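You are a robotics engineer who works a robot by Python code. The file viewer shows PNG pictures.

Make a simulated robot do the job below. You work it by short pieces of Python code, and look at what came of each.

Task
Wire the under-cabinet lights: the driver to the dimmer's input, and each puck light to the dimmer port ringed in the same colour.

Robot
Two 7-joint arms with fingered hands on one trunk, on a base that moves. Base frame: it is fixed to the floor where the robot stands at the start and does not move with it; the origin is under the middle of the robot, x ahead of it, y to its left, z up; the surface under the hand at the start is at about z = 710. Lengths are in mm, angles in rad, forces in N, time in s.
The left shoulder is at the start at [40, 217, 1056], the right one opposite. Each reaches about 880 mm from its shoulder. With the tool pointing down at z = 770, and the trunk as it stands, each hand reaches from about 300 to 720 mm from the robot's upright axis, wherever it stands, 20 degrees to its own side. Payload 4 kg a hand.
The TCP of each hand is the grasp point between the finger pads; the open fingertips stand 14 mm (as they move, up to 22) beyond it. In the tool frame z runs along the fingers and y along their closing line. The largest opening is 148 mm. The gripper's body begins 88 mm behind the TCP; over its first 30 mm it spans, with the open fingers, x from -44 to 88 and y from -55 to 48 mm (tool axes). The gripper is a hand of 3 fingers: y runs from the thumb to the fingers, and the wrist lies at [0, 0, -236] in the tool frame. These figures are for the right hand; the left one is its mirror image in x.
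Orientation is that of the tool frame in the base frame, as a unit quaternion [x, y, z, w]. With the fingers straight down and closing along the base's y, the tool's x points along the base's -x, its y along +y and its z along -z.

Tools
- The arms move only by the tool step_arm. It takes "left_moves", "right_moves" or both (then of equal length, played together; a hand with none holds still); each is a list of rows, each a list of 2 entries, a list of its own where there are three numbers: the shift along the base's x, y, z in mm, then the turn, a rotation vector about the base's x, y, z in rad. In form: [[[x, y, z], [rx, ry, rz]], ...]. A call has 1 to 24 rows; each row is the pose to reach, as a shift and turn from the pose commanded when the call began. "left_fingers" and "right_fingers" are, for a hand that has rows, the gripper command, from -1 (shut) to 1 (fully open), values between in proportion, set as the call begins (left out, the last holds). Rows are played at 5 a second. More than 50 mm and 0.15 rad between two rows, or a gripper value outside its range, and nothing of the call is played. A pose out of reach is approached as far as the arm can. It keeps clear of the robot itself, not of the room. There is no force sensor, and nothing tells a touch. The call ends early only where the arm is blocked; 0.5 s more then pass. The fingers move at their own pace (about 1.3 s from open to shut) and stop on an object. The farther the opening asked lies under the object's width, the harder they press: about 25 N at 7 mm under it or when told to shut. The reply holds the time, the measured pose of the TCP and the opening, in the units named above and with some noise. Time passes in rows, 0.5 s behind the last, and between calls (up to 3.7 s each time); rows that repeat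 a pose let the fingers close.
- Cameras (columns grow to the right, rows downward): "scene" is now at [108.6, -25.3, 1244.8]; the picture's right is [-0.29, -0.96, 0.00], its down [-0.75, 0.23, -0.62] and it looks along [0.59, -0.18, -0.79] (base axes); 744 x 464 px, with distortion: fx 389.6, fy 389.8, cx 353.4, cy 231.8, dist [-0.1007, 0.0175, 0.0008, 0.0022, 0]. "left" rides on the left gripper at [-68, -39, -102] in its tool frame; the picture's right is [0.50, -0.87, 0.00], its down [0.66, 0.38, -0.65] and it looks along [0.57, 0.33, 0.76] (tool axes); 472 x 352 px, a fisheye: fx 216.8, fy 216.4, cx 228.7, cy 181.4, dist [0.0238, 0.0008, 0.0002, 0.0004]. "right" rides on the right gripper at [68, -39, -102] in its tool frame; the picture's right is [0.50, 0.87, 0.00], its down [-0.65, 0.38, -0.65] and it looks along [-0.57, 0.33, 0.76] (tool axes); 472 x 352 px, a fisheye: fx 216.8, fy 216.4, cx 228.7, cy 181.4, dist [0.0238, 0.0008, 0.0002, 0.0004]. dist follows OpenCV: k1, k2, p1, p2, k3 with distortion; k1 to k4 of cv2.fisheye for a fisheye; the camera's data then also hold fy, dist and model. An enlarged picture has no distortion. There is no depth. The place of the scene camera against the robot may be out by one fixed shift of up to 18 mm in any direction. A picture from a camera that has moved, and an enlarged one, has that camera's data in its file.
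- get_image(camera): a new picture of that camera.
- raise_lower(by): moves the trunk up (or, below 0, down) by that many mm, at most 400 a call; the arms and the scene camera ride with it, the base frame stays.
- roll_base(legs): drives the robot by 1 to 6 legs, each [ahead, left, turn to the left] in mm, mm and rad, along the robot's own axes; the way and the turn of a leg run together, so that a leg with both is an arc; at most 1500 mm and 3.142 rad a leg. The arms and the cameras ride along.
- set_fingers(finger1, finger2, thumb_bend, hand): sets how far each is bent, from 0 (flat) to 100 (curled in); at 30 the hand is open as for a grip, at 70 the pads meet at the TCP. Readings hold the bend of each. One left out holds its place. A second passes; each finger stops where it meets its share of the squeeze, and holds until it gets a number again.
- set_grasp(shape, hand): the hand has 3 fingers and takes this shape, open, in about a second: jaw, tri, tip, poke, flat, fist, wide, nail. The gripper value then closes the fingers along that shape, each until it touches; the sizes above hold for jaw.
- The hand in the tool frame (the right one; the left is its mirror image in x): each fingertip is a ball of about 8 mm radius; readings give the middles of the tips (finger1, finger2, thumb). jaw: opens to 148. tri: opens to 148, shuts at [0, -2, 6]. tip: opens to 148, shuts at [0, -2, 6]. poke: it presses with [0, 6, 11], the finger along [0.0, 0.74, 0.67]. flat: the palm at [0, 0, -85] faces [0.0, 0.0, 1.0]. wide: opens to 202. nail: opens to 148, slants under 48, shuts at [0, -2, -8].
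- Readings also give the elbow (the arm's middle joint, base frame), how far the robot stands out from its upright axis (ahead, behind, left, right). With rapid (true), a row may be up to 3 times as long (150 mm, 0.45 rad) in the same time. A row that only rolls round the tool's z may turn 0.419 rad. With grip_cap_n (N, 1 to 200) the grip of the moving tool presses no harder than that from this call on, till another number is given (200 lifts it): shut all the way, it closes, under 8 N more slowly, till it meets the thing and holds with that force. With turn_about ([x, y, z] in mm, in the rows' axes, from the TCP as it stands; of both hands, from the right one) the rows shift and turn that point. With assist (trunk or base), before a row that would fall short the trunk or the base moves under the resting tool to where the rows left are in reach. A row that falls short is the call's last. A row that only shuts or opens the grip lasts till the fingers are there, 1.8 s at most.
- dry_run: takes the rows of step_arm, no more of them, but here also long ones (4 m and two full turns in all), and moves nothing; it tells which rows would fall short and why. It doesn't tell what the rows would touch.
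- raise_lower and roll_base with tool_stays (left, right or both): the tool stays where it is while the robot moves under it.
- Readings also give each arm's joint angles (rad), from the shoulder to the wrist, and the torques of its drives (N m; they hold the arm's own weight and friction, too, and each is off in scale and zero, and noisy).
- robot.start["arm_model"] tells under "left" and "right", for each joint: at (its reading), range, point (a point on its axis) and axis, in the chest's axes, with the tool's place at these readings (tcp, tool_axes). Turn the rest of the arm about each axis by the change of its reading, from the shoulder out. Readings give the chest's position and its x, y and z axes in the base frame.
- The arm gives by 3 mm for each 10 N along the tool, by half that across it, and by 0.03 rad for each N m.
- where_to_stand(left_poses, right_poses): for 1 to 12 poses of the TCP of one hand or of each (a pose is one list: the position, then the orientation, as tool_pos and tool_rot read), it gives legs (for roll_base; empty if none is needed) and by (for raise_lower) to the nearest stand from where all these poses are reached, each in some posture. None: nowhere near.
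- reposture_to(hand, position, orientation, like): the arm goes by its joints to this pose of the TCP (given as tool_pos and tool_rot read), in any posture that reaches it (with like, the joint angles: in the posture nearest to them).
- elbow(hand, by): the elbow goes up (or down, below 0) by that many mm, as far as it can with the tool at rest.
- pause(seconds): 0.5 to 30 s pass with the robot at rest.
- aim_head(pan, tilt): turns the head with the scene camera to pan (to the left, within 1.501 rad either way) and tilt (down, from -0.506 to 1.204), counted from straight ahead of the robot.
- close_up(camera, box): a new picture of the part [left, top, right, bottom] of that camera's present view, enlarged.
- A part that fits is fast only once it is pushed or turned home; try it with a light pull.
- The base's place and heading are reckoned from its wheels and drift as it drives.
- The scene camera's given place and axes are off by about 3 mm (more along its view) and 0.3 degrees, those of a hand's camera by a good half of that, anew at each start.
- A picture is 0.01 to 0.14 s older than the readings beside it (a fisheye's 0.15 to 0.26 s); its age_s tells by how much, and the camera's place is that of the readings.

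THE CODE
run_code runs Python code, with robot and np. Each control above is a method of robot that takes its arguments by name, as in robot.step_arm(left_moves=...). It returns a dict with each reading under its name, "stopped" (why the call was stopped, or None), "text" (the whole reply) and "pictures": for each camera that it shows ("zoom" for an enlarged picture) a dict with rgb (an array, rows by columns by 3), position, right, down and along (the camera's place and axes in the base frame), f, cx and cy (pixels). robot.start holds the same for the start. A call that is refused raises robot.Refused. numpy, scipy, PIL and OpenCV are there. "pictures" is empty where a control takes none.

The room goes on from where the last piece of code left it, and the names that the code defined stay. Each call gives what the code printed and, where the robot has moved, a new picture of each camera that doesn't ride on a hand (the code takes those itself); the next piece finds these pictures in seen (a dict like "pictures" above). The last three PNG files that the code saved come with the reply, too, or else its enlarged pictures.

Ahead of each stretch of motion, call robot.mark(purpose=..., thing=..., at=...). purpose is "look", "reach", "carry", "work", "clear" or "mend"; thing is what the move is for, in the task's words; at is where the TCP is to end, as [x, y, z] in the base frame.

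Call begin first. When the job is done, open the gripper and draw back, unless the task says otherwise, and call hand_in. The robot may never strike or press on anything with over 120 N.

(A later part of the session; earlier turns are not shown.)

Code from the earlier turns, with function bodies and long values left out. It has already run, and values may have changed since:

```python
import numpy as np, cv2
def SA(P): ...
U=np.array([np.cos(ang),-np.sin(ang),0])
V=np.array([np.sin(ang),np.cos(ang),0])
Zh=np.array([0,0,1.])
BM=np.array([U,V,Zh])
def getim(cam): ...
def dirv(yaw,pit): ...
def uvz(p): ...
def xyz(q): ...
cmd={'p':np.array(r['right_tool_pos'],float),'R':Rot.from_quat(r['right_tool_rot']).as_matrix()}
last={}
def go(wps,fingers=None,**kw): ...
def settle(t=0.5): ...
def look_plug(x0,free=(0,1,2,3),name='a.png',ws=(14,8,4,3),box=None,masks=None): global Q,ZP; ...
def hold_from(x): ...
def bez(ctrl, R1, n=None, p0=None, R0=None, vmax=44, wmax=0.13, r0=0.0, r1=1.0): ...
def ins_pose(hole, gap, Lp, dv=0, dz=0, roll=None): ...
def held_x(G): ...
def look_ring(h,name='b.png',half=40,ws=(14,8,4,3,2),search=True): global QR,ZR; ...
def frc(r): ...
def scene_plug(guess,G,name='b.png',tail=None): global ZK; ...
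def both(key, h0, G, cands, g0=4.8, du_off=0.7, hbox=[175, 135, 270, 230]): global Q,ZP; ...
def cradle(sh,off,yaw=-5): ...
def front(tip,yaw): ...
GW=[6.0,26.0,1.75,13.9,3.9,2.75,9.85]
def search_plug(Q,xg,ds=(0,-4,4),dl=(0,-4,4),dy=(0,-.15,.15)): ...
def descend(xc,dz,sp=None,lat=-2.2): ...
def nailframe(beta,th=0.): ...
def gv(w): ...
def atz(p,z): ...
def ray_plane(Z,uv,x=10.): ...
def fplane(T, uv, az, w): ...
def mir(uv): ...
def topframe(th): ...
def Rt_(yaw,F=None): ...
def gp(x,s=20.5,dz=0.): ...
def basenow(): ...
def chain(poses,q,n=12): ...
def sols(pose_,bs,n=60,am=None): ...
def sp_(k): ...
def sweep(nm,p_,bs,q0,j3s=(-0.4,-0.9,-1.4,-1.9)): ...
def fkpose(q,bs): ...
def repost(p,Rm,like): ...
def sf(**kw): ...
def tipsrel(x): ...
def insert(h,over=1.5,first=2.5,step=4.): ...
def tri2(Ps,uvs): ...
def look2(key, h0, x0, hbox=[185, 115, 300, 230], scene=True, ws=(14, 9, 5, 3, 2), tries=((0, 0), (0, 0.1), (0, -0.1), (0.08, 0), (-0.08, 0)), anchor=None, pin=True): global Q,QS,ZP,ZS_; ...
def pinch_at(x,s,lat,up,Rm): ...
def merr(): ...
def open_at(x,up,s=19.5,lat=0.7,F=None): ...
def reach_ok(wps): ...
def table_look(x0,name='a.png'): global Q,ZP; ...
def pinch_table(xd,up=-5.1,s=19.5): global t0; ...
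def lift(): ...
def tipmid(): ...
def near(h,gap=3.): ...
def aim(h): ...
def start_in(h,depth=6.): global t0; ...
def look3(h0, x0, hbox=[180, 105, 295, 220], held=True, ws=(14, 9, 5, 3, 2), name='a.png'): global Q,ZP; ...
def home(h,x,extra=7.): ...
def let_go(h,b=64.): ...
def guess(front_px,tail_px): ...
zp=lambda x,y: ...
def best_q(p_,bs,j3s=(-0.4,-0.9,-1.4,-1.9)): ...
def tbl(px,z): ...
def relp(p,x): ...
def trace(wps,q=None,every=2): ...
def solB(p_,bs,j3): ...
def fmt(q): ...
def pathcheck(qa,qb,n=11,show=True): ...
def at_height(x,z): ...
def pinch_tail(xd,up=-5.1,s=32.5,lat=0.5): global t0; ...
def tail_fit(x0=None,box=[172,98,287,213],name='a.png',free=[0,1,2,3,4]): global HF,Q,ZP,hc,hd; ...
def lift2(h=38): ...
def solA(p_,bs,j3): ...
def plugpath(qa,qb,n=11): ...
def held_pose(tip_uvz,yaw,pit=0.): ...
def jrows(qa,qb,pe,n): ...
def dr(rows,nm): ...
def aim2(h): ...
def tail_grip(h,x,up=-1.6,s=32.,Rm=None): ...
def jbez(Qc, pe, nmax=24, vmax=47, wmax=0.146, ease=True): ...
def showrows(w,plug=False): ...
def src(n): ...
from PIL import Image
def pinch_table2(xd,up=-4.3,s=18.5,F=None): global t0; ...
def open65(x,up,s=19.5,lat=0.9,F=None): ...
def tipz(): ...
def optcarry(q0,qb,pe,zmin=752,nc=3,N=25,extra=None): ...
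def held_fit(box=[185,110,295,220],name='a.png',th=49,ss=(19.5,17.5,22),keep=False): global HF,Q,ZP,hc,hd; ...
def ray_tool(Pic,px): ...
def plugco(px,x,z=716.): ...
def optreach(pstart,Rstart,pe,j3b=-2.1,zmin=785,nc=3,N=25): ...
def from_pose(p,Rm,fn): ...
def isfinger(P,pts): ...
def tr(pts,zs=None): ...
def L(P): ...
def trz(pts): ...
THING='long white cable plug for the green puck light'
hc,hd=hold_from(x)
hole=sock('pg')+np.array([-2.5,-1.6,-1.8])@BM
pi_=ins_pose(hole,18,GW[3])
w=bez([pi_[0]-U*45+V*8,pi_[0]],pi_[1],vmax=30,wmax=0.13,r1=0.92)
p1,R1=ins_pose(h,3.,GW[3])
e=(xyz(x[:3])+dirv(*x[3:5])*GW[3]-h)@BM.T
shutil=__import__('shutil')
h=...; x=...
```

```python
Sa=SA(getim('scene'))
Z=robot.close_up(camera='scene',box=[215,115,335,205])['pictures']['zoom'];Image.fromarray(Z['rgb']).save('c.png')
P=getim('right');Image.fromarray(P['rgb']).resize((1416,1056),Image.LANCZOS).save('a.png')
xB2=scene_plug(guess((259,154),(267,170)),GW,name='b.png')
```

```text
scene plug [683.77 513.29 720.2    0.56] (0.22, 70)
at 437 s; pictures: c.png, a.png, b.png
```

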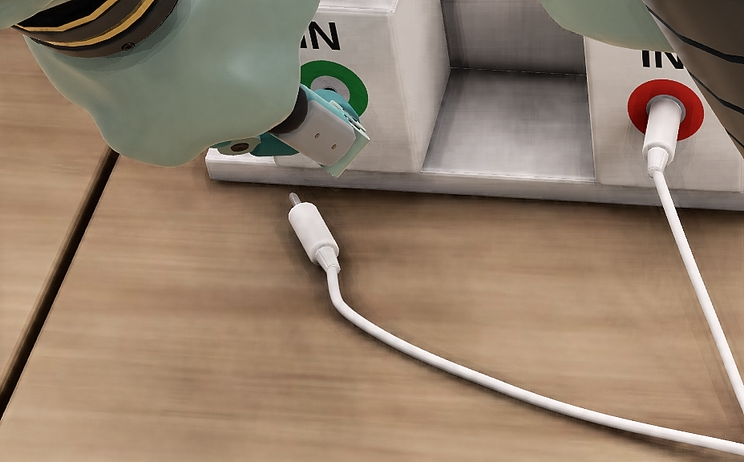

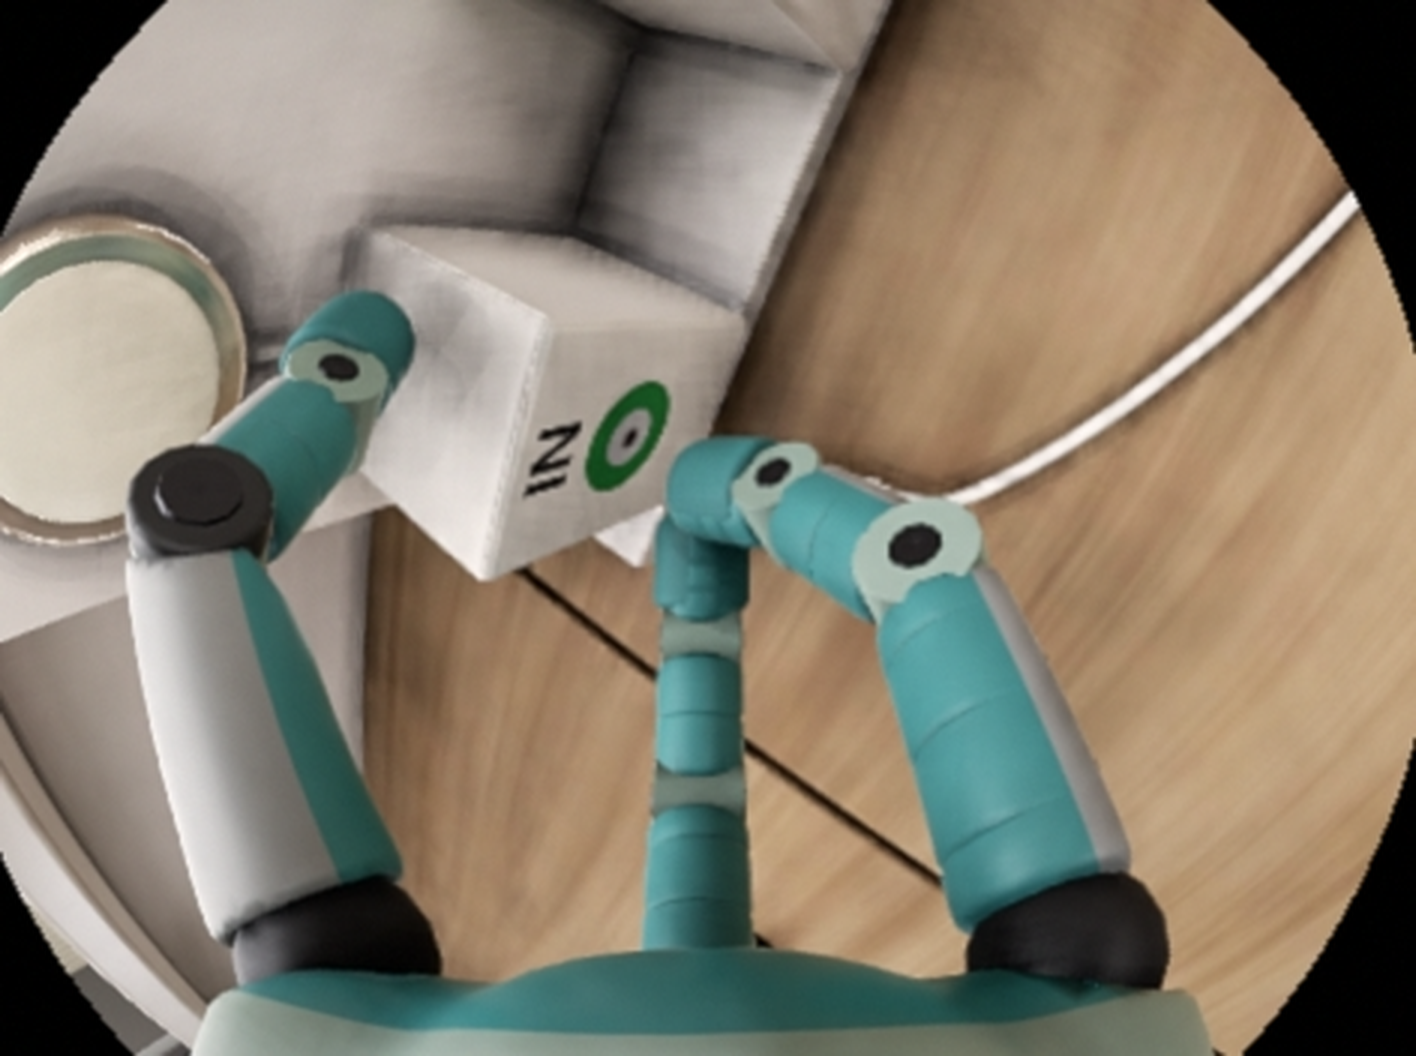

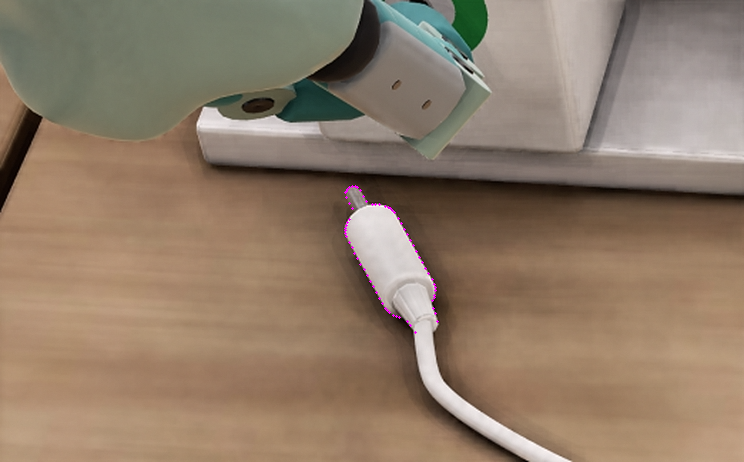

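```python
F48=topframe(48)
xg=np.r_[xB2[0]-2.0,xB2[1]-1.5,718.3,xB2[3],0,GW]
ph,Rg=open65(xg,9.5,s=18.5,F=F48)
pm=ph-U*28+Zh*40-V*6
w=bez([cmd['p']-U*25+Zh*2,pm],Rg,r0=0.1);showrows(w);reach_ok(w+[(ph,Rg)]+[(ph-Zh*12,Rg)])
robot.mark(purpose='mend',thing=THING,at=[float(v) for v in ph])
r=go(w)
r=sf(finger1=65.3,finger2=65.3,thumb_bend=60)
showrows([(cmd['p'],cmd['R']),(ph,Rg),(ph-Zh*10,Rg)])
```

```text
[[673, 493, 774], [673, 505, 769], [728, 482, 815]] 
   [[669, 493, 774], [668, 505, 769], [724, 484, 816]] 
   [[664, 494, 775], [663, 505, 770], [719, 491, 818]] 
   [[660, 494, 775], [657, 505, 770], [713, 498, 820]] 
   [[655, 495, 775], [651, 505, 770], [706, 505, 821]] 
   [[650, 495, 775], [645, 505, 769], [698, 511, 823]] 
   [[645, 496, 774], [639, 506, 769], [690, 517, 824]] 
   [[642, 497, 773], [635, 506, 768], [684, 522, 824]] 
   [[641, 498, 773], [633, 506, 768], [681, 524, 824]] 
t 439.9 stopped None | tcp uvz [640.19 498.02 778.1 ] meas-cmd [ 1.25  0.43 -0.12] rot err mrad [-6.68  3.71 -3.15]
  bend [72.0, 67.0, 40.0] w 54.9 tips [[0.8, 2.6, 4.7], [-10.4, 7.8, 7.1], [0.1, -67.2, 6.2]]
  q [1.674, 0.209, -2.075, 1.513, 1.011, -1.047, -1.23] tq [29.14, -0.1, 6.13, -1.69, -0.28, -0.02, 0.12] elbow [ 468.6   154.02 1059.1 ] chest z 1038.9
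t 440.8 stopped None | tcp uvz [639.98 498.26 777.8 ] meas-cmd [ 1.04  0.67 -0.42] rot err mrad [-6.68  3.71 -3.15]
  bend [65.0, 65.0, 60.0] w 23.2 tips [[14.2, 8.6, 5.3], [-13.8, 9.2, 5.5], [0.6, -27.2, 5.7]]
  q [1.674, 0.209, -2.075, 1.513, 1.011, -1.047, -1.23] tq [30.08, 0.63, 5.84, -0.94, -0.42, -0.21, 0.15] elbow [ 468.6   154.02 1059.1 ] chest z 1038.9
   [[645, 485, 768], [630, 508, 768], [658, 509, 795]] 
   [[673, 491, 728], [658, 514, 728], [686, 515, 755]] 
   [[673, 491, 718], [658, 514, 718], [686, 515, 745]]
at 441 s; pictures: scene
```

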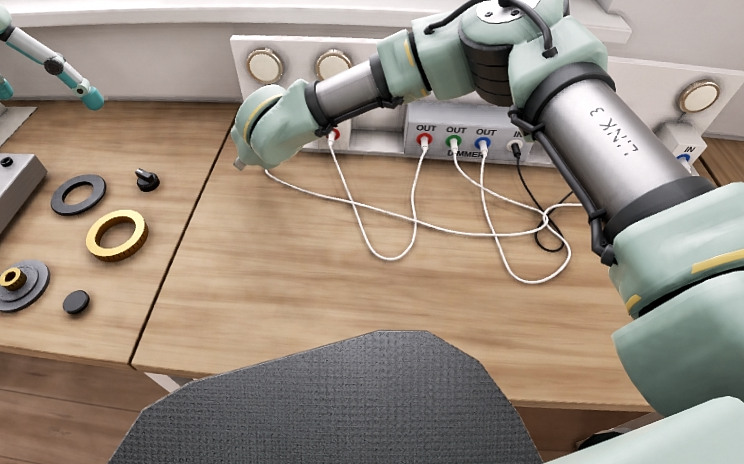

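```python
w=bez([ph+Zh*18-U*4,ph],Rg,vmax=22)
r=go(w);r=settle()
xd=table_look(xg);print(tipz())
P=getim('right');Image.fromarray(P['rgb']).resize((1416,1056),Image.LANCZOS).save('b.png')
```

```text
t 442.1 stopped None | tcp uvz [667.12 504.74 739.3 ] meas-cmd [0.18 1.15 1.08] rot err mrad [-7.5   1.2  -2.37]
  bend [65.0, 65.0, 60.0] w 23.2 tips [[14.8, 7.6, 5.5], [-13.8, 9.2, 5.5], [0.6, -27.2, 5.7]]
  q [1.58, 0.173, -2.086, 1.33, 0.953, -0.923, -1.325] tq [30.45, -0.23, 5.57, -1.99, -0.36, -0.15, 0.21] elbow [ 466.93  169.19 1025.8 ] chest z 1038.9
t 442.6 stopped None | tcp uvz [667.05 504.92 739.  ] meas-cmd [0.11 1.33 0.78] rot err mrad [-6.68  3.71 -3.15]
  bend [65.0, 65.0, 60.0] w 23.2 tips [[14.8, 7.6, 5.5], [-13.8, 9.2, 5.5], [0.6, -27.2, 5.7]]
  q [1.58, 0.173, -2.086, 1.33, 0.951, -0.923, -1.323] tq [30.36, -0.21, 5.63, -1.1, -0.32, -0.18, 0.13] elbow [ 466.93  169.19 1025.8 ] chest z 1038.9
plug [682.84 508.87 718.91   0.56] change [ 1.07 -2.92  0.61  0.01] 0.14 67
  f1 [-17.34 -10.76   9.98]
  f2 [-18.26  17.84   8.79]
  th [ 6.17  3.32 35.71]
[729.7, 728.4]
at 443 s; pictures: scene, a.png, b.png
```

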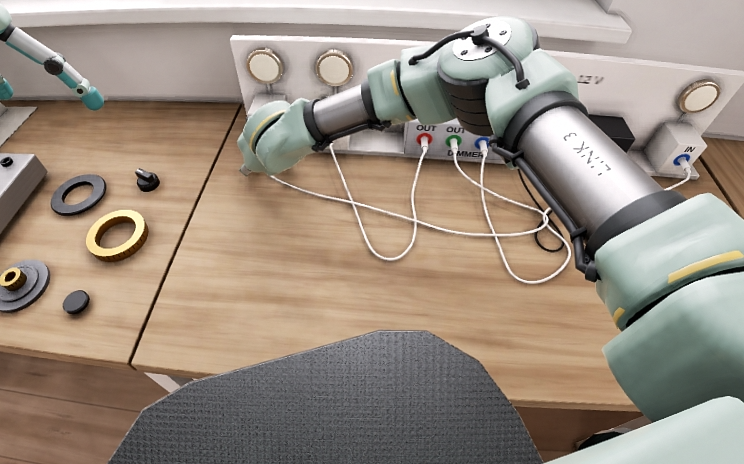

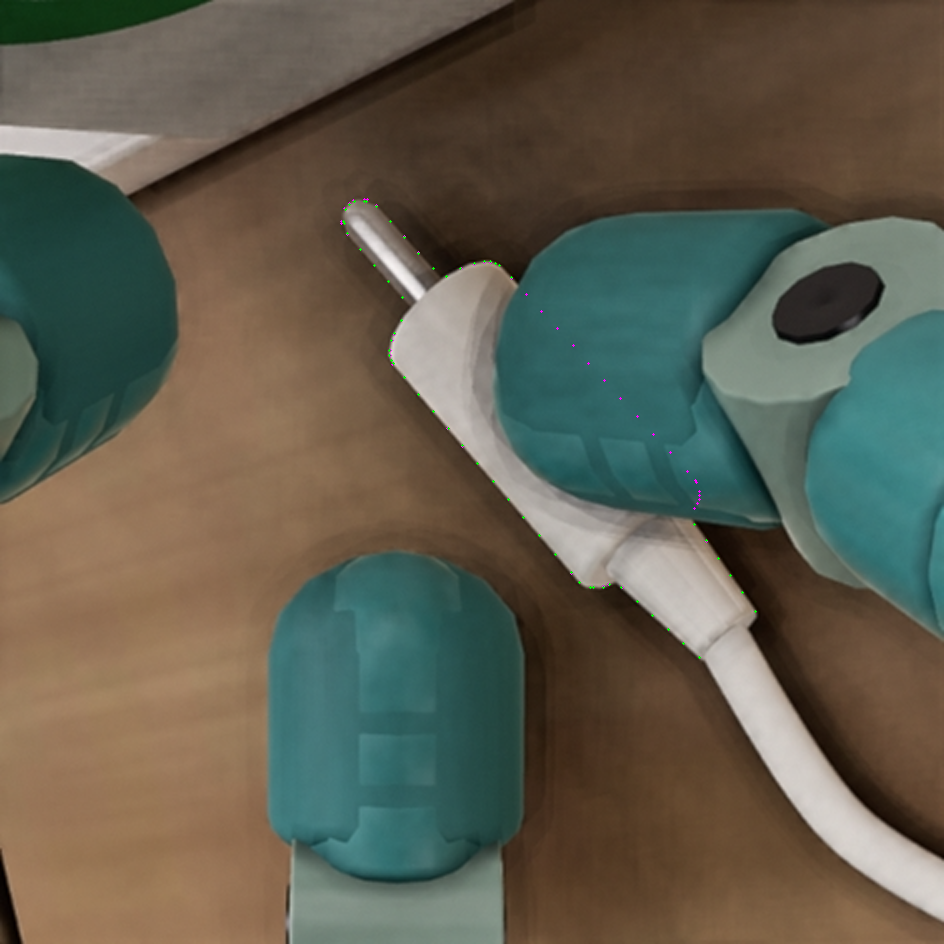

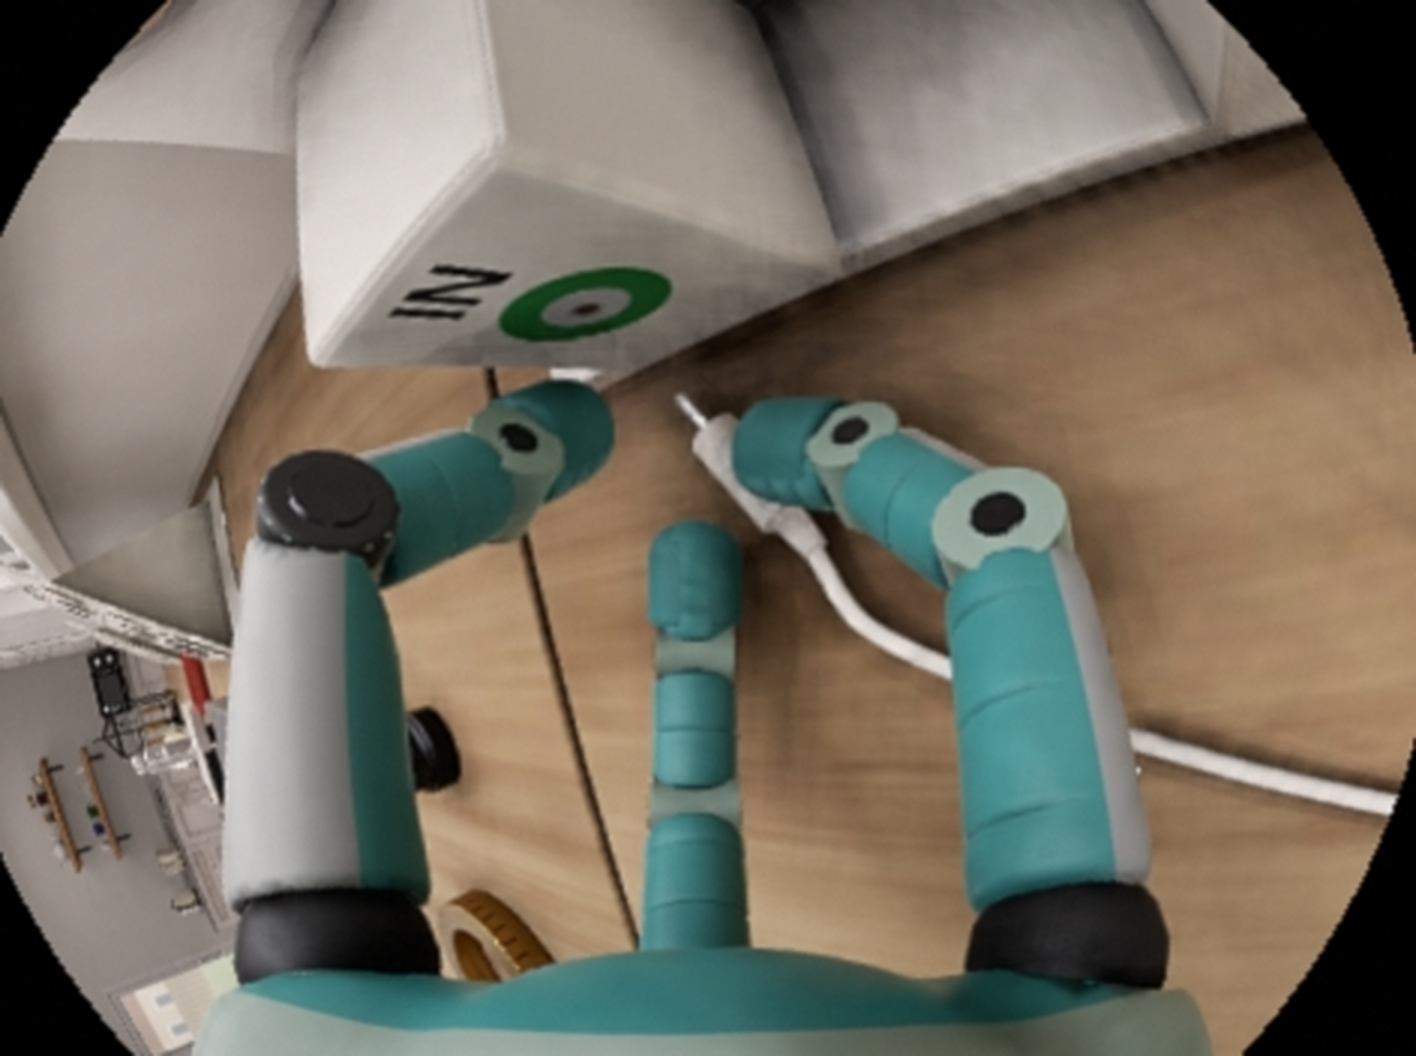

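```python
t0=np.array(last['right_joint torques']);e_h=merr()
p2,R2=open65(xd,0,s=19.5,lat=0.9,F=F48);p2[2]=cmd['p'][2]-10.9
p1=p2.copy();p1[2]=cmd['p'][2]-2
print((p2-cmd['p'])@BM.T)
r=go([(p1,R2),(p2,R2,3.0)]);r=settle();print('F',frc(r),tipz())
x=xd.copy();x[:3]=uvz(xyz(xd[:3])+e_h-merr())
x=look_plug(x,ws=(14,8,4,2));tipsrel(x)
```

```text
[  0.27  -3.53 -10.9 ]
t 444.0 stopped None | tcp uvz [668.48 500.   728.  ] meas-cmd [ 1.28 -0.05  0.68] rot err mrad [ 0.69 -3.18 -2.15]
  bend [66.0, 66.0, 60.0] w 22.2 tips [[14.6, 7.5, 4.3], [-14.8, 7.4, 5.2], [0.6, -27.2, 5.7]]
  q [1.553, 0.183, -2.084, 1.326, 0.904, -0.909, -1.311] tq [28.44, -0.09, 4.43, -0.67, 0.04, -0.06, 0.14] elbow [ 468.33  164.36 1018.6 ] chest z 1039.0
t 444.7 stopped None | tcp uvz [669.26 501.29 728.6 ] meas-cmd [2.05 1.23 1.28] rot err mrad [ 0.69 -3.18 -2.15]
  bend [65.0, 65.0, 60.0] w 23.8 tips [[15.8, 9.1, 5.7], [-16.0, 8.8, 5.4], [0.6, -27.2, 5.7]]
  q [1.555, 0.183, -2.084, 1.326, 0.906, -0.911, -1.311] tq [26.5, -0.22, 4.49, -0.52, 0.16, 0.07, 0.16] elbow [ 468.33  164.36 1018.6 ] chest z 1039.0
F [ 0.87  1.13 -5.2 ] [718.0, 718.4]
plug [681.89 508.88 717.03   0.56   0.  ] [0.24, 85] rel [19.48  0.28  1.25]
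  f1 [-18.9  -15.52  -0.28]
  f2 [-19.08  16.28   0.14]
  th [ 5.32 -0.19 26.69]
at 445 s; pictures: scene, a.png
```

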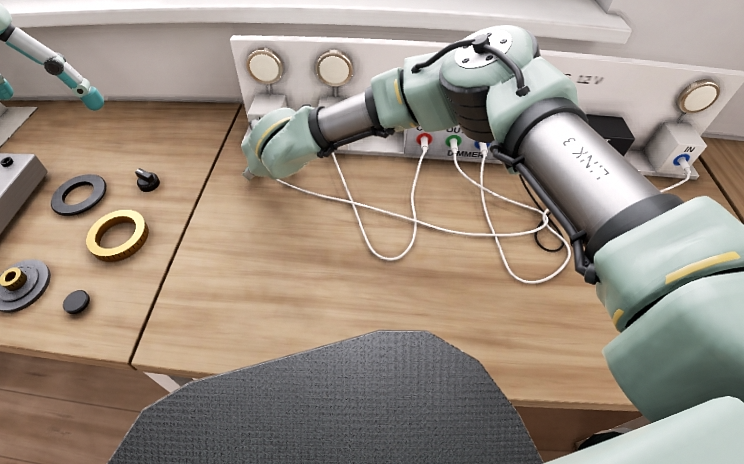

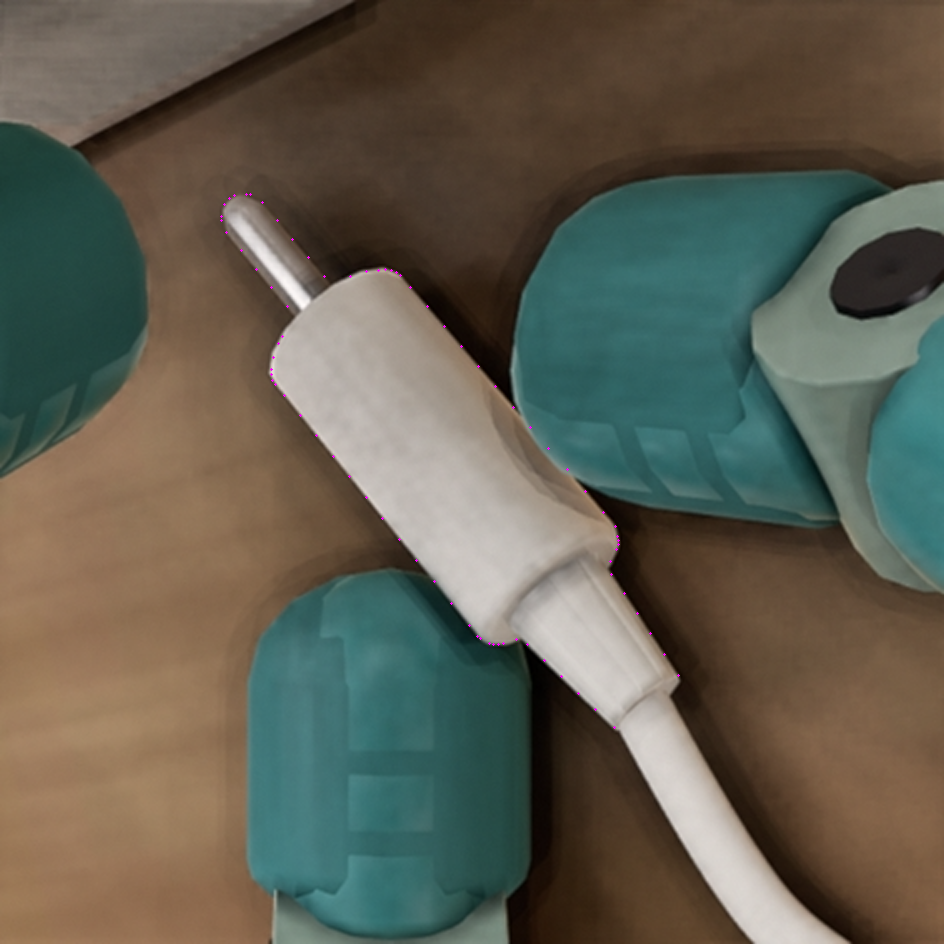

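```python
r=sf(finger1=72,finger2=72);r=settle();print('F',frc(r),tipz())
hc,hd=hold_from(x);YAWP=-0.03
x=held_fit();print(x[:5]);tipsrel(x)
```

```text
t 445.5 stopped None | tcp uvz [667.01 501.25 728.7 ] meas-cmd [-0.19  1.19  1.38] rot err mrad [-1.26 -0.63 -0.88]
  bend [66.0, 67.0, 60.0] w 19.6 tips [[12.1, 5.9, 7.4], [-12.1, 4.3, 7.2], [-0.5, -26.5, 5.5]]
  q [1.553, 0.183, -2.084, 1.326, 0.904, -0.911, -1.311] tq [28.94, -0.06, 4.62, -0.9, -0.12, -0.11, 0.18] elbow [ 468.33  164.36 1018.6 ] chest z 1038.9
t 446.0 stopped None | tcp uvz [666.98 501.34 728.8 ] meas-cmd [-0.23  1.28  1.48] rot err mrad [ 0.69 -3.18 -2.15]
  bend [66.0, 67.0, 60.0] w 19.6 tips [[12.1, 5.9, 7.4], [-11.6, 5.9, 6.7], [-0.5, -26.5, 5.5]]
  q [1.553, 0.183, -2.084, 1.326, 0.904, -0.911, -1.311] tq [28.73, 0.16, 4.84, -1.26, -0.02, -0.09, 0.12] elbow [ 468.33  164.36 1018.6 ] chest z 1038.9
F [ 1.11  0.59 -3.3 ] [719.5, 719.9]
  cand 117 mid [-18.21   2.26  -0.75] dir [ 1.   -0.   -0.01] tip [  2.57 -15.54  30.96] (0.24, 63)
  cand 108 mid [-18.1    2.32  -0.86] dir [ 1. -0. -0.] tip [  2.72 -15.64  30.71] (0.31, 66)
  cand 107 mid [-17.95   2.71  -1.48] dir [ 1.    0.03 -0.06] tip [  2.07 -14.84  31.36] (0.26, 60)
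[685.06 508.33 718.51   0.56  -0.03]
  f1 [-17.93  -9.59  -0.98]
  f2 [-18.5   14.11  -0.52]
  th [ 1.67  3.05 24.88]
at 446 s; pictures: scene, a.png
```

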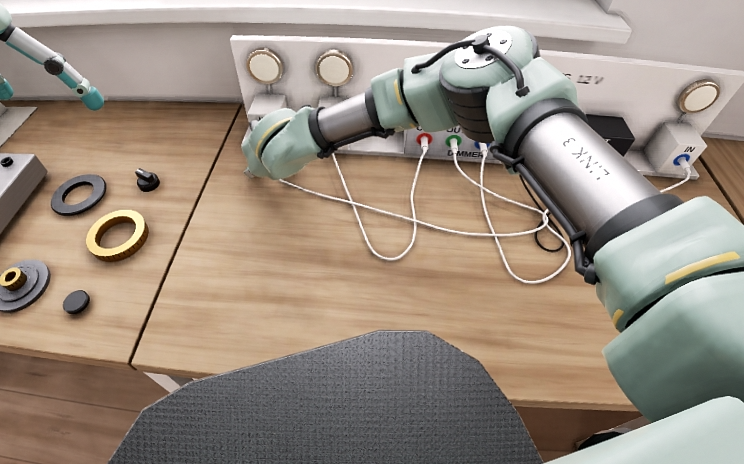

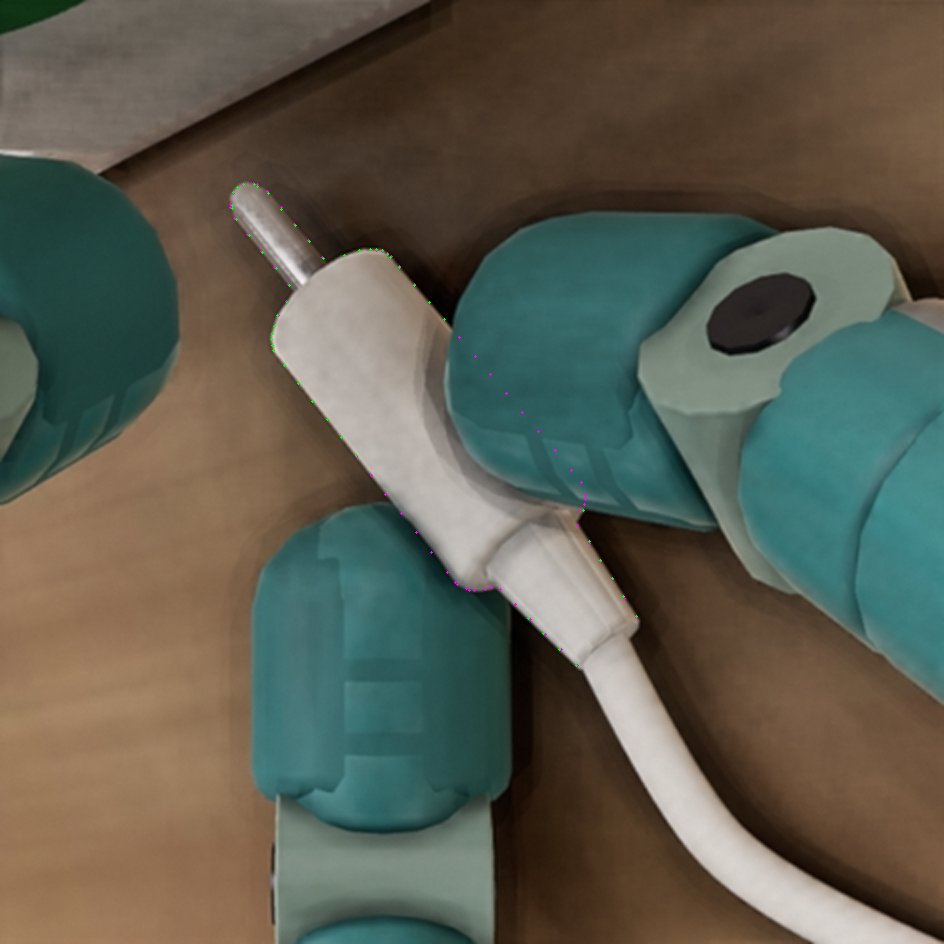

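```python
hole=xyz([700.3,496.3,763.8])
pi_=ins_pose(hole,19,GW[3]);p0=cmd['p'].copy();R0=cmd['R'].copy()
pa=p0+Zh*3;pb_=p0+Zh*10-U*2
w=[(pa,R0),(pb_,R0)]+bez([pb_+Zh*18-U*10,pi_[0]],pi_[1],p0=pb_,R0=R0,vmax=20,wmax=0.12);showrows(w,True);reach_ok(w)
robot.mark(purpose='carry',thing=THING,at=[float(v) for v in pi_[0]])
r=go(w)
r=sf(thumb_bend=38)
x=held_fit();print(x[:5],hc,hd)
h=look_ring(hole)
```

```text
[[675, 491, 721], [662, 510, 721], [685, 512, 746]] [697. 516. 721.]
   [[673, 491, 728], [660, 510, 728], [683, 512, 753]] [695. 516. 728.]
   [[671, 490, 730], [659, 511, 731], [683, 511, 756]] [694. 515. 730.]
   [[668, 490, 735], [657, 511, 736], [681, 510, 761]] [693. 512. 736.]
   [[663, 489, 742], [655, 511, 743], [678, 507, 768]] [690. 508. 743.]
   [[659, 488, 749], [653, 511, 749], [675, 505, 775]] [687. 504. 750.]
   [[654, 487, 756], [651, 511, 756], [672, 502, 782]] [685. 500. 757.]
   [[651, 487, 761], [649, 511, 761], [670, 500, 787]] [682. 497. 762.]
   [[649, 487, 763], [649, 510, 763], [669, 499, 789]] [681. 496. 764.]
t 448.4 stopped None | tcp uvz [648.04 498.58 771.7 ] meas-cmd [ 0.37 -0.22 -0.42] rot err mrad [-6.85  0.82 -3.89]
  bend [66.0, 67.0, 60.0] w 19.3 tips [[11.6, 3.9, 9.0], [-10.8, 5.2, 8.9], [-0.5, -26.5, 5.5]]
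  q [1.623, -0.051, -2.065, 1.211, 1.347, -1.539, -0.775] tq [30.1, -0.03, 4.84, -1.74, -0.49, -0.6, 0.15] elbow [ 434.99  242.03 1041.  ] chest z 1036.4
t 449.5 stopped None | tcp uvz [648.13 498.62 771.6 ] meas-cmd [ 0.47 -0.18 -0.52] rot err mrad [-6.85  0.82 -3.89]
  bend [66.0, 67.0, 41.0] w 58.7 tips [[11.6, 3.9, 9.0], [-10.8, 5.2, 8.9], [0.1, -67.0, 5.7]]
  q [1.623, -0.051, -2.065, 1.21, 1.349, -1.539, -0.777] tq [30.87, 0.49, 4.87, -1.53, -0.52, -0.44, 0.18] elbow [ 434.99  242.03 1041.  ] chest z 1036.4
  cand 117 mid [-18.4    1.48   2.32] dir [ 1.    0.06 -0.02] tip [ -0.12 -14.44  35.22] (0.24, 63)
  cand 103 mid [-18.33   1.67   2.01] dir [ 1.    0.07 -0.03] tip [ -0.24 -14.21  35.27] (0.28, 60)
  cand 103 mid [-18.33   1.67   2.01] dir [ 1.    0.07 -0.03] tip [ -0.24 -14.21  35.27] (0.28, 60)
[669.94 498.11 760.33   0.06  -0.01] [ 0.74 -5.53 24.58] [-0.06 -0.64  0.76]
ring [700.43 496.62 764.62] change [0.13 0.32 0.82] (0.2, 67)
at 450 s; pictures: scene, a.png, b.png
```

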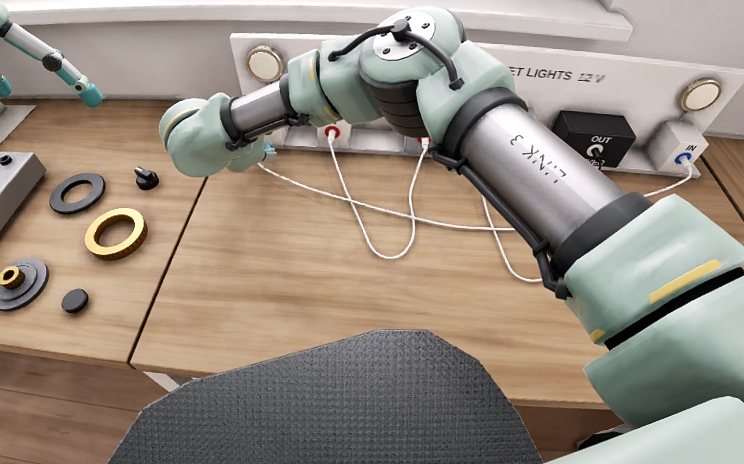

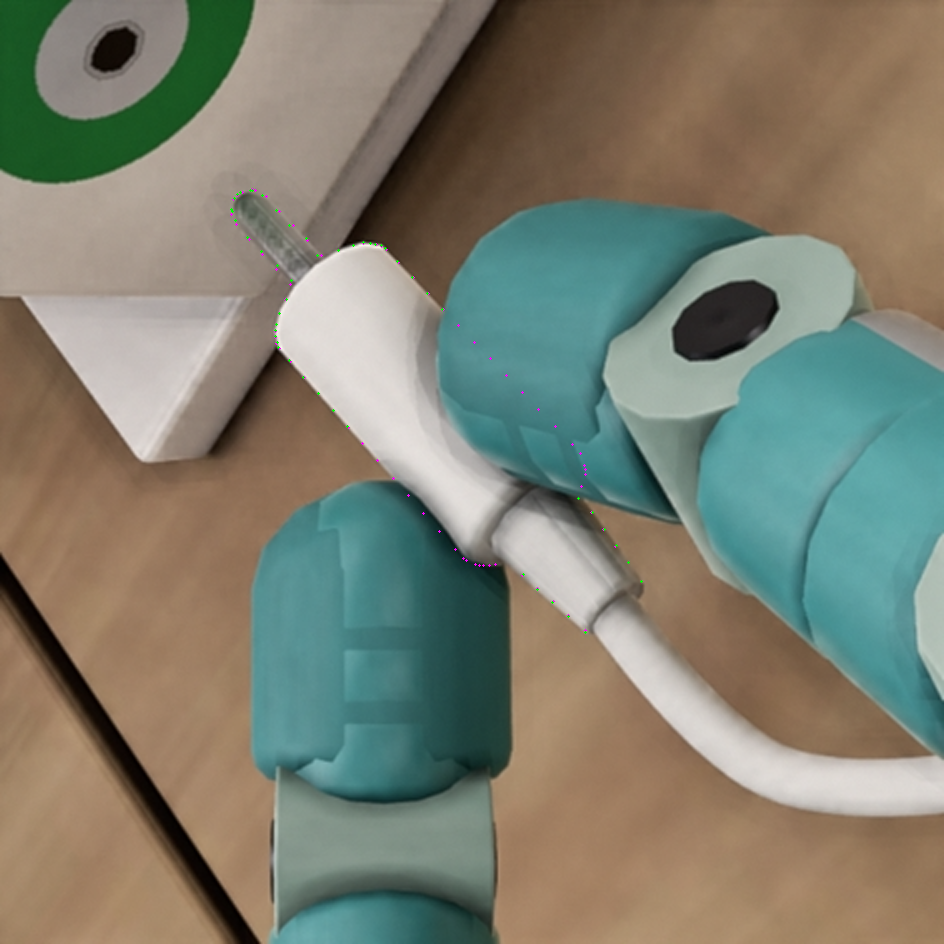

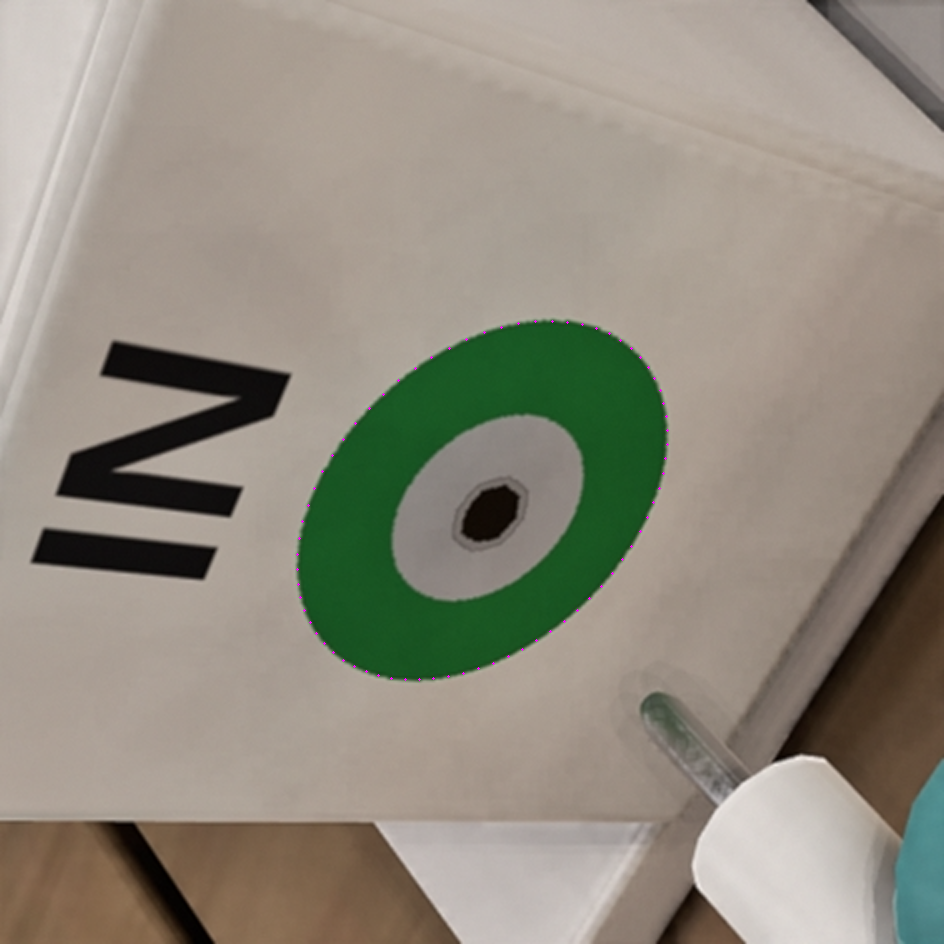

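```python
YAWP=-0.06
x=held_fit()
p1,R1=ins_pose(h,3.,GW[3])
r=go([(cmd['p']+(p1-cmd['p'])*.65,R1),(p1,R1)]);r=settle()
h,x=aim(h)
e=(xyz(x[:3])+dirv(*x[3:5])*GW[3]-h)@BM.T
shutil.copy('a.png','b.png')
if np.hypot(e[1],e[2])<2.0 and abs(x[3])<.1 and abs(x[4])<.12:
    start_in(h,depth=7.)
    h,x=look3(h,held_x(GW),hbox=[175,100,290,215])
```

```text
cand 100 mid [-18.29   1.69   1.96] dir [ 1.    0.07 -0.03] tip [ -0.22 -14.22  35.23] (0.3, 60)
  cand 100 mid [-18.27   1.71   1.92] dir [ 1.    0.07 -0.03] tip [ -0.2  -14.22  35.19] (0.3, 60)
  cand 98 mid [-18.25   1.73   1.9 ] dir [ 1.    0.07 -0.03] tip [ -0.18 -14.23  35.16] (0.31, 60)
t 450.5 stopped None | tcp uvz [661.21 497.73 775.  ] meas-cmd [ 0.02 -1.29 -0.75] rot err mrad [-3.35 -0.37  0.08]
  bend [66.0, 67.0, 40.0] w 59.0 tips [[11.6, 3.9, 9.0], [-9.5, 5.2, 8.7], [0.1, -68.0, 6.6]]
  q [1.604, -0.089, -2.066, 1.105, 1.365, -1.566, -0.768] tq [30.21, -0.18, 4.74, -1.87, -0.44, -0.5, 0.13] elbow [ 427.64  255.24 1034.8 ] chest z 1036.4
t 451.3 stopped None | tcp uvz [660.96 498.06 774.9 ] meas-cmd [-0.22 -0.95 -0.85] rot err mrad [-3.35 -0.37  0.08]
  bend [66.0, 67.0, 40.0] w 58.9 tips [[11.6, 3.9, 9.0], [-9.5, 5.2, 8.7], [0.1, -68.0, 6.6]]
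  q [1.604, -0.089, -2.066, 1.105, 1.365, -1.566, -0.768] tq [30.92, 0.04, 4.76, -1.84, -0.44, -0.52, 0.13] elbow [ 427.64  255.24 1034.8 ] chest z 1036.4
  cand 131 mid [-18.09   1.01   2.68] dir [1.   0.08 0.02] tip [ -0.44 -15.    34.29] (0.15, 59)
  cand 131 mid [-18.09   1.01   2.68] dir [1.   0.08 0.02] tip [ -0.43 -15.    34.29] (0.15, 59)
  cand 131 mid [-18.1    1.     2.69] dir [1.   0.08 0.02] tip [ -0.44 -14.99  34.31] (0.15, 59)
ring [-0.11  0.57  0.19] 0.07 67
TIP-HOLE [-3.1  -0.33  1.  ] yaw,pitch [0.34 3.3 ]
t 453.3 stopped None | tcp uvz [671.44 499.36 775.5 ] meas-cmd [-0.5  -0.14 -1.32] rot err mrad [-3.6  -0.24 -5.55]
  bend [68.0, 69.0, 40.0] w 58.1 tips [[7.7, 4.1, 7.5], [-6.9, 4.0, 6.7], [0.1, -68.0, 6.6]]
  q [1.595, -0.093, -2.026, 1.012, 1.408, -1.522, -0.888] tq [30.23, -0.01, 4.84, -2.01, -0.48, -0.32, 0.16] elbow [ 427.68  255.15 1031.4 ] chest z 1036.4
t 453.8 stopped None | tcp uvz [671.53 499.4  775.5 ] meas-cmd [-0.4  -0.11 -1.32] rot err mrad [-3.6  -0.24 -5.55]
  bend [68.0, 69.0, 40.0] w 58.1 tips [[7.7, 4.1, 7.5], [-6.9, 4.0, 6.7], [0.1, -68.0, 6.6]]
  q [1.595, -0.093, -2.026, 1.012, 1.407, -1.522, -0.888] tq [31.81, 0.02, 4.7, -2.15, -0.51, -0.44, 0.17] elbow [ 427.68  255.15 1031.4 ] chest z 1036.4
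F [ 0.64  0.58 -0.14]
ring [-0.22 -0.15 -0.11] 0.16 60
  cand 90 FRONT-HOLE [-8.37  0.36 -1.58] yaw,pitch [-2.02  9.6 ] mid [-16.12   0.9    8.73] (0.1, 36)
  cand 85 FRONT-HOLE [-6.91  0.26 -0.  ] yaw,pitch [-1.65  0.2 ] mid [-18.78   1.07   4.41] (0.03, 28)
  cand 81 FRONT-HOLE [-6.12  0.2  -0.05] yaw,pitch [-1.23  0.61] mid [-19.54   1.25   4.6 ] (0.06, 29)
at 454 s; pictures: scene, b.png, a.png
```

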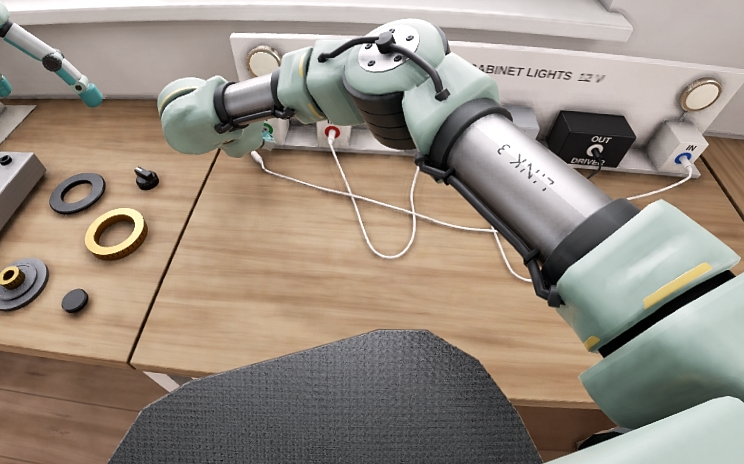

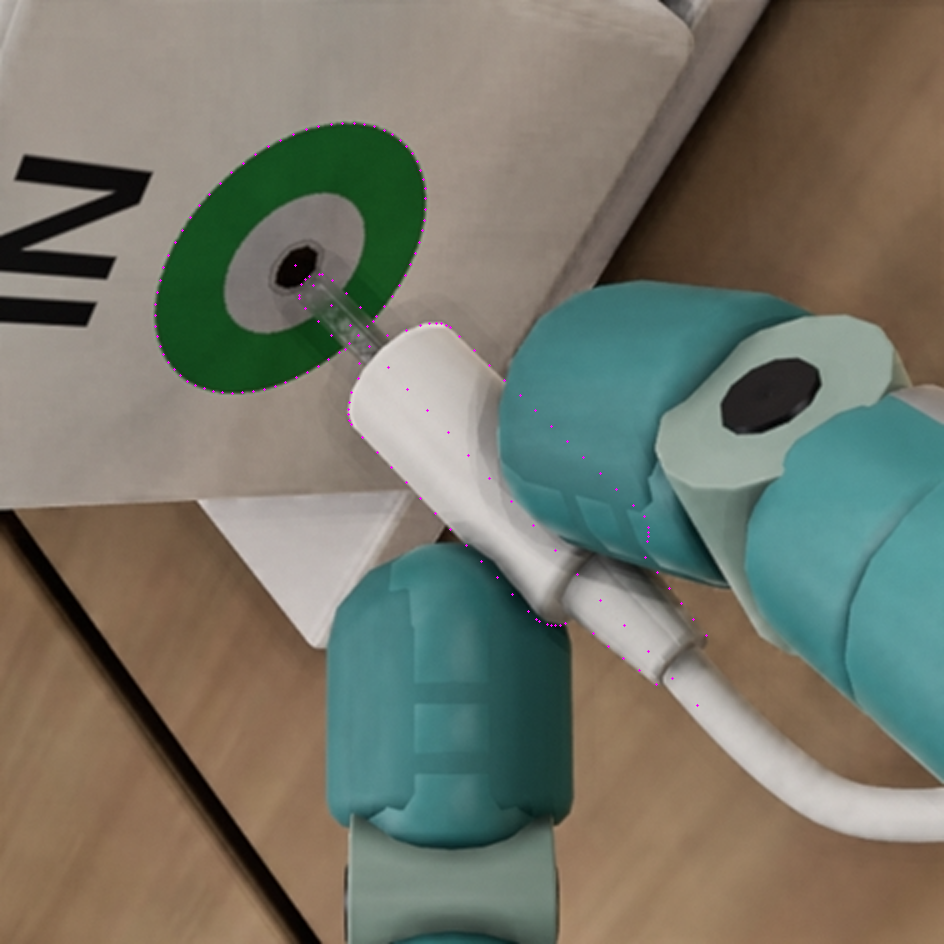

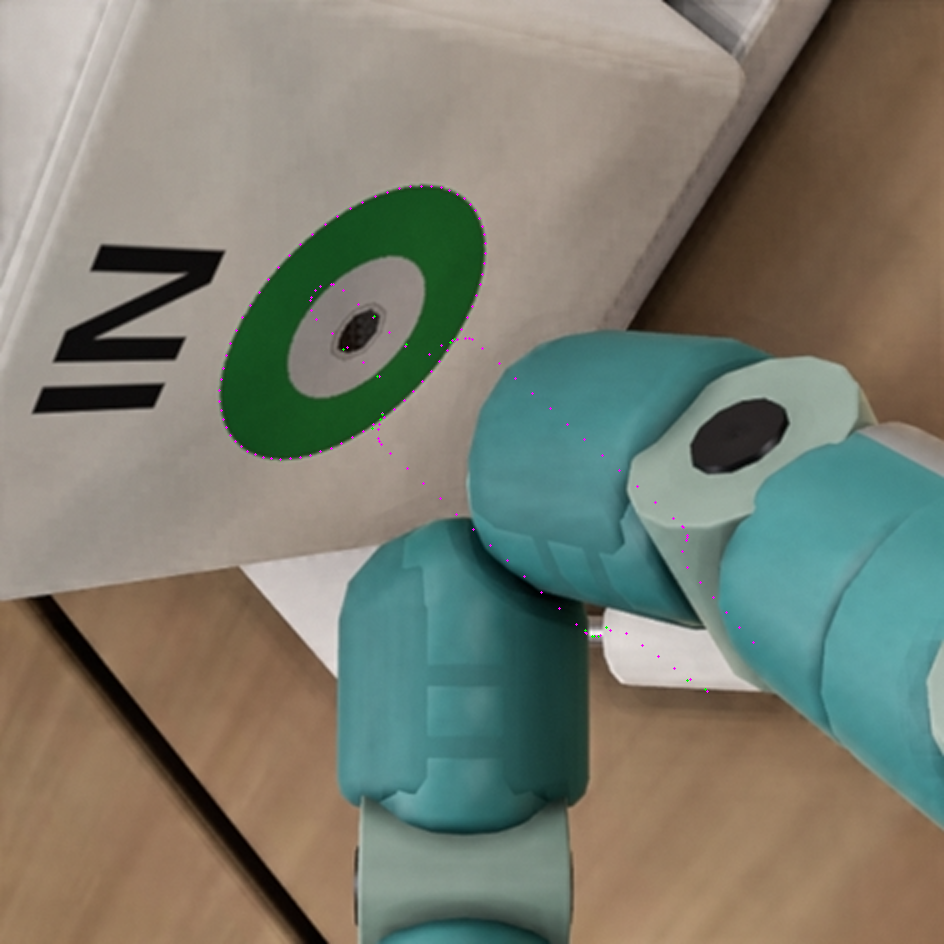

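```python
hole=h.copy();print(uvz(hole))
Sa=SA(getim('scene'))
Z=robot.close_up(camera='scene',box=[215,115,335,205])['pictures']['zoom'];Image.fromarray(Z['rgb']).save('c.png')
P=getim('right');Image.fromarray(P['rgb']).resize((1416,1056),Image.LANCZOS).save('a.png')
xB2=scene_plug(guess((252,153),(263,167)),GW,name='b.png')
```

```text
[700.09 497.04 764.7 ]
scene plug [683.15 525.82 720.2    0.73] (0.16, 57)
at 454 s; pictures: c.png, a.png, b.png
```

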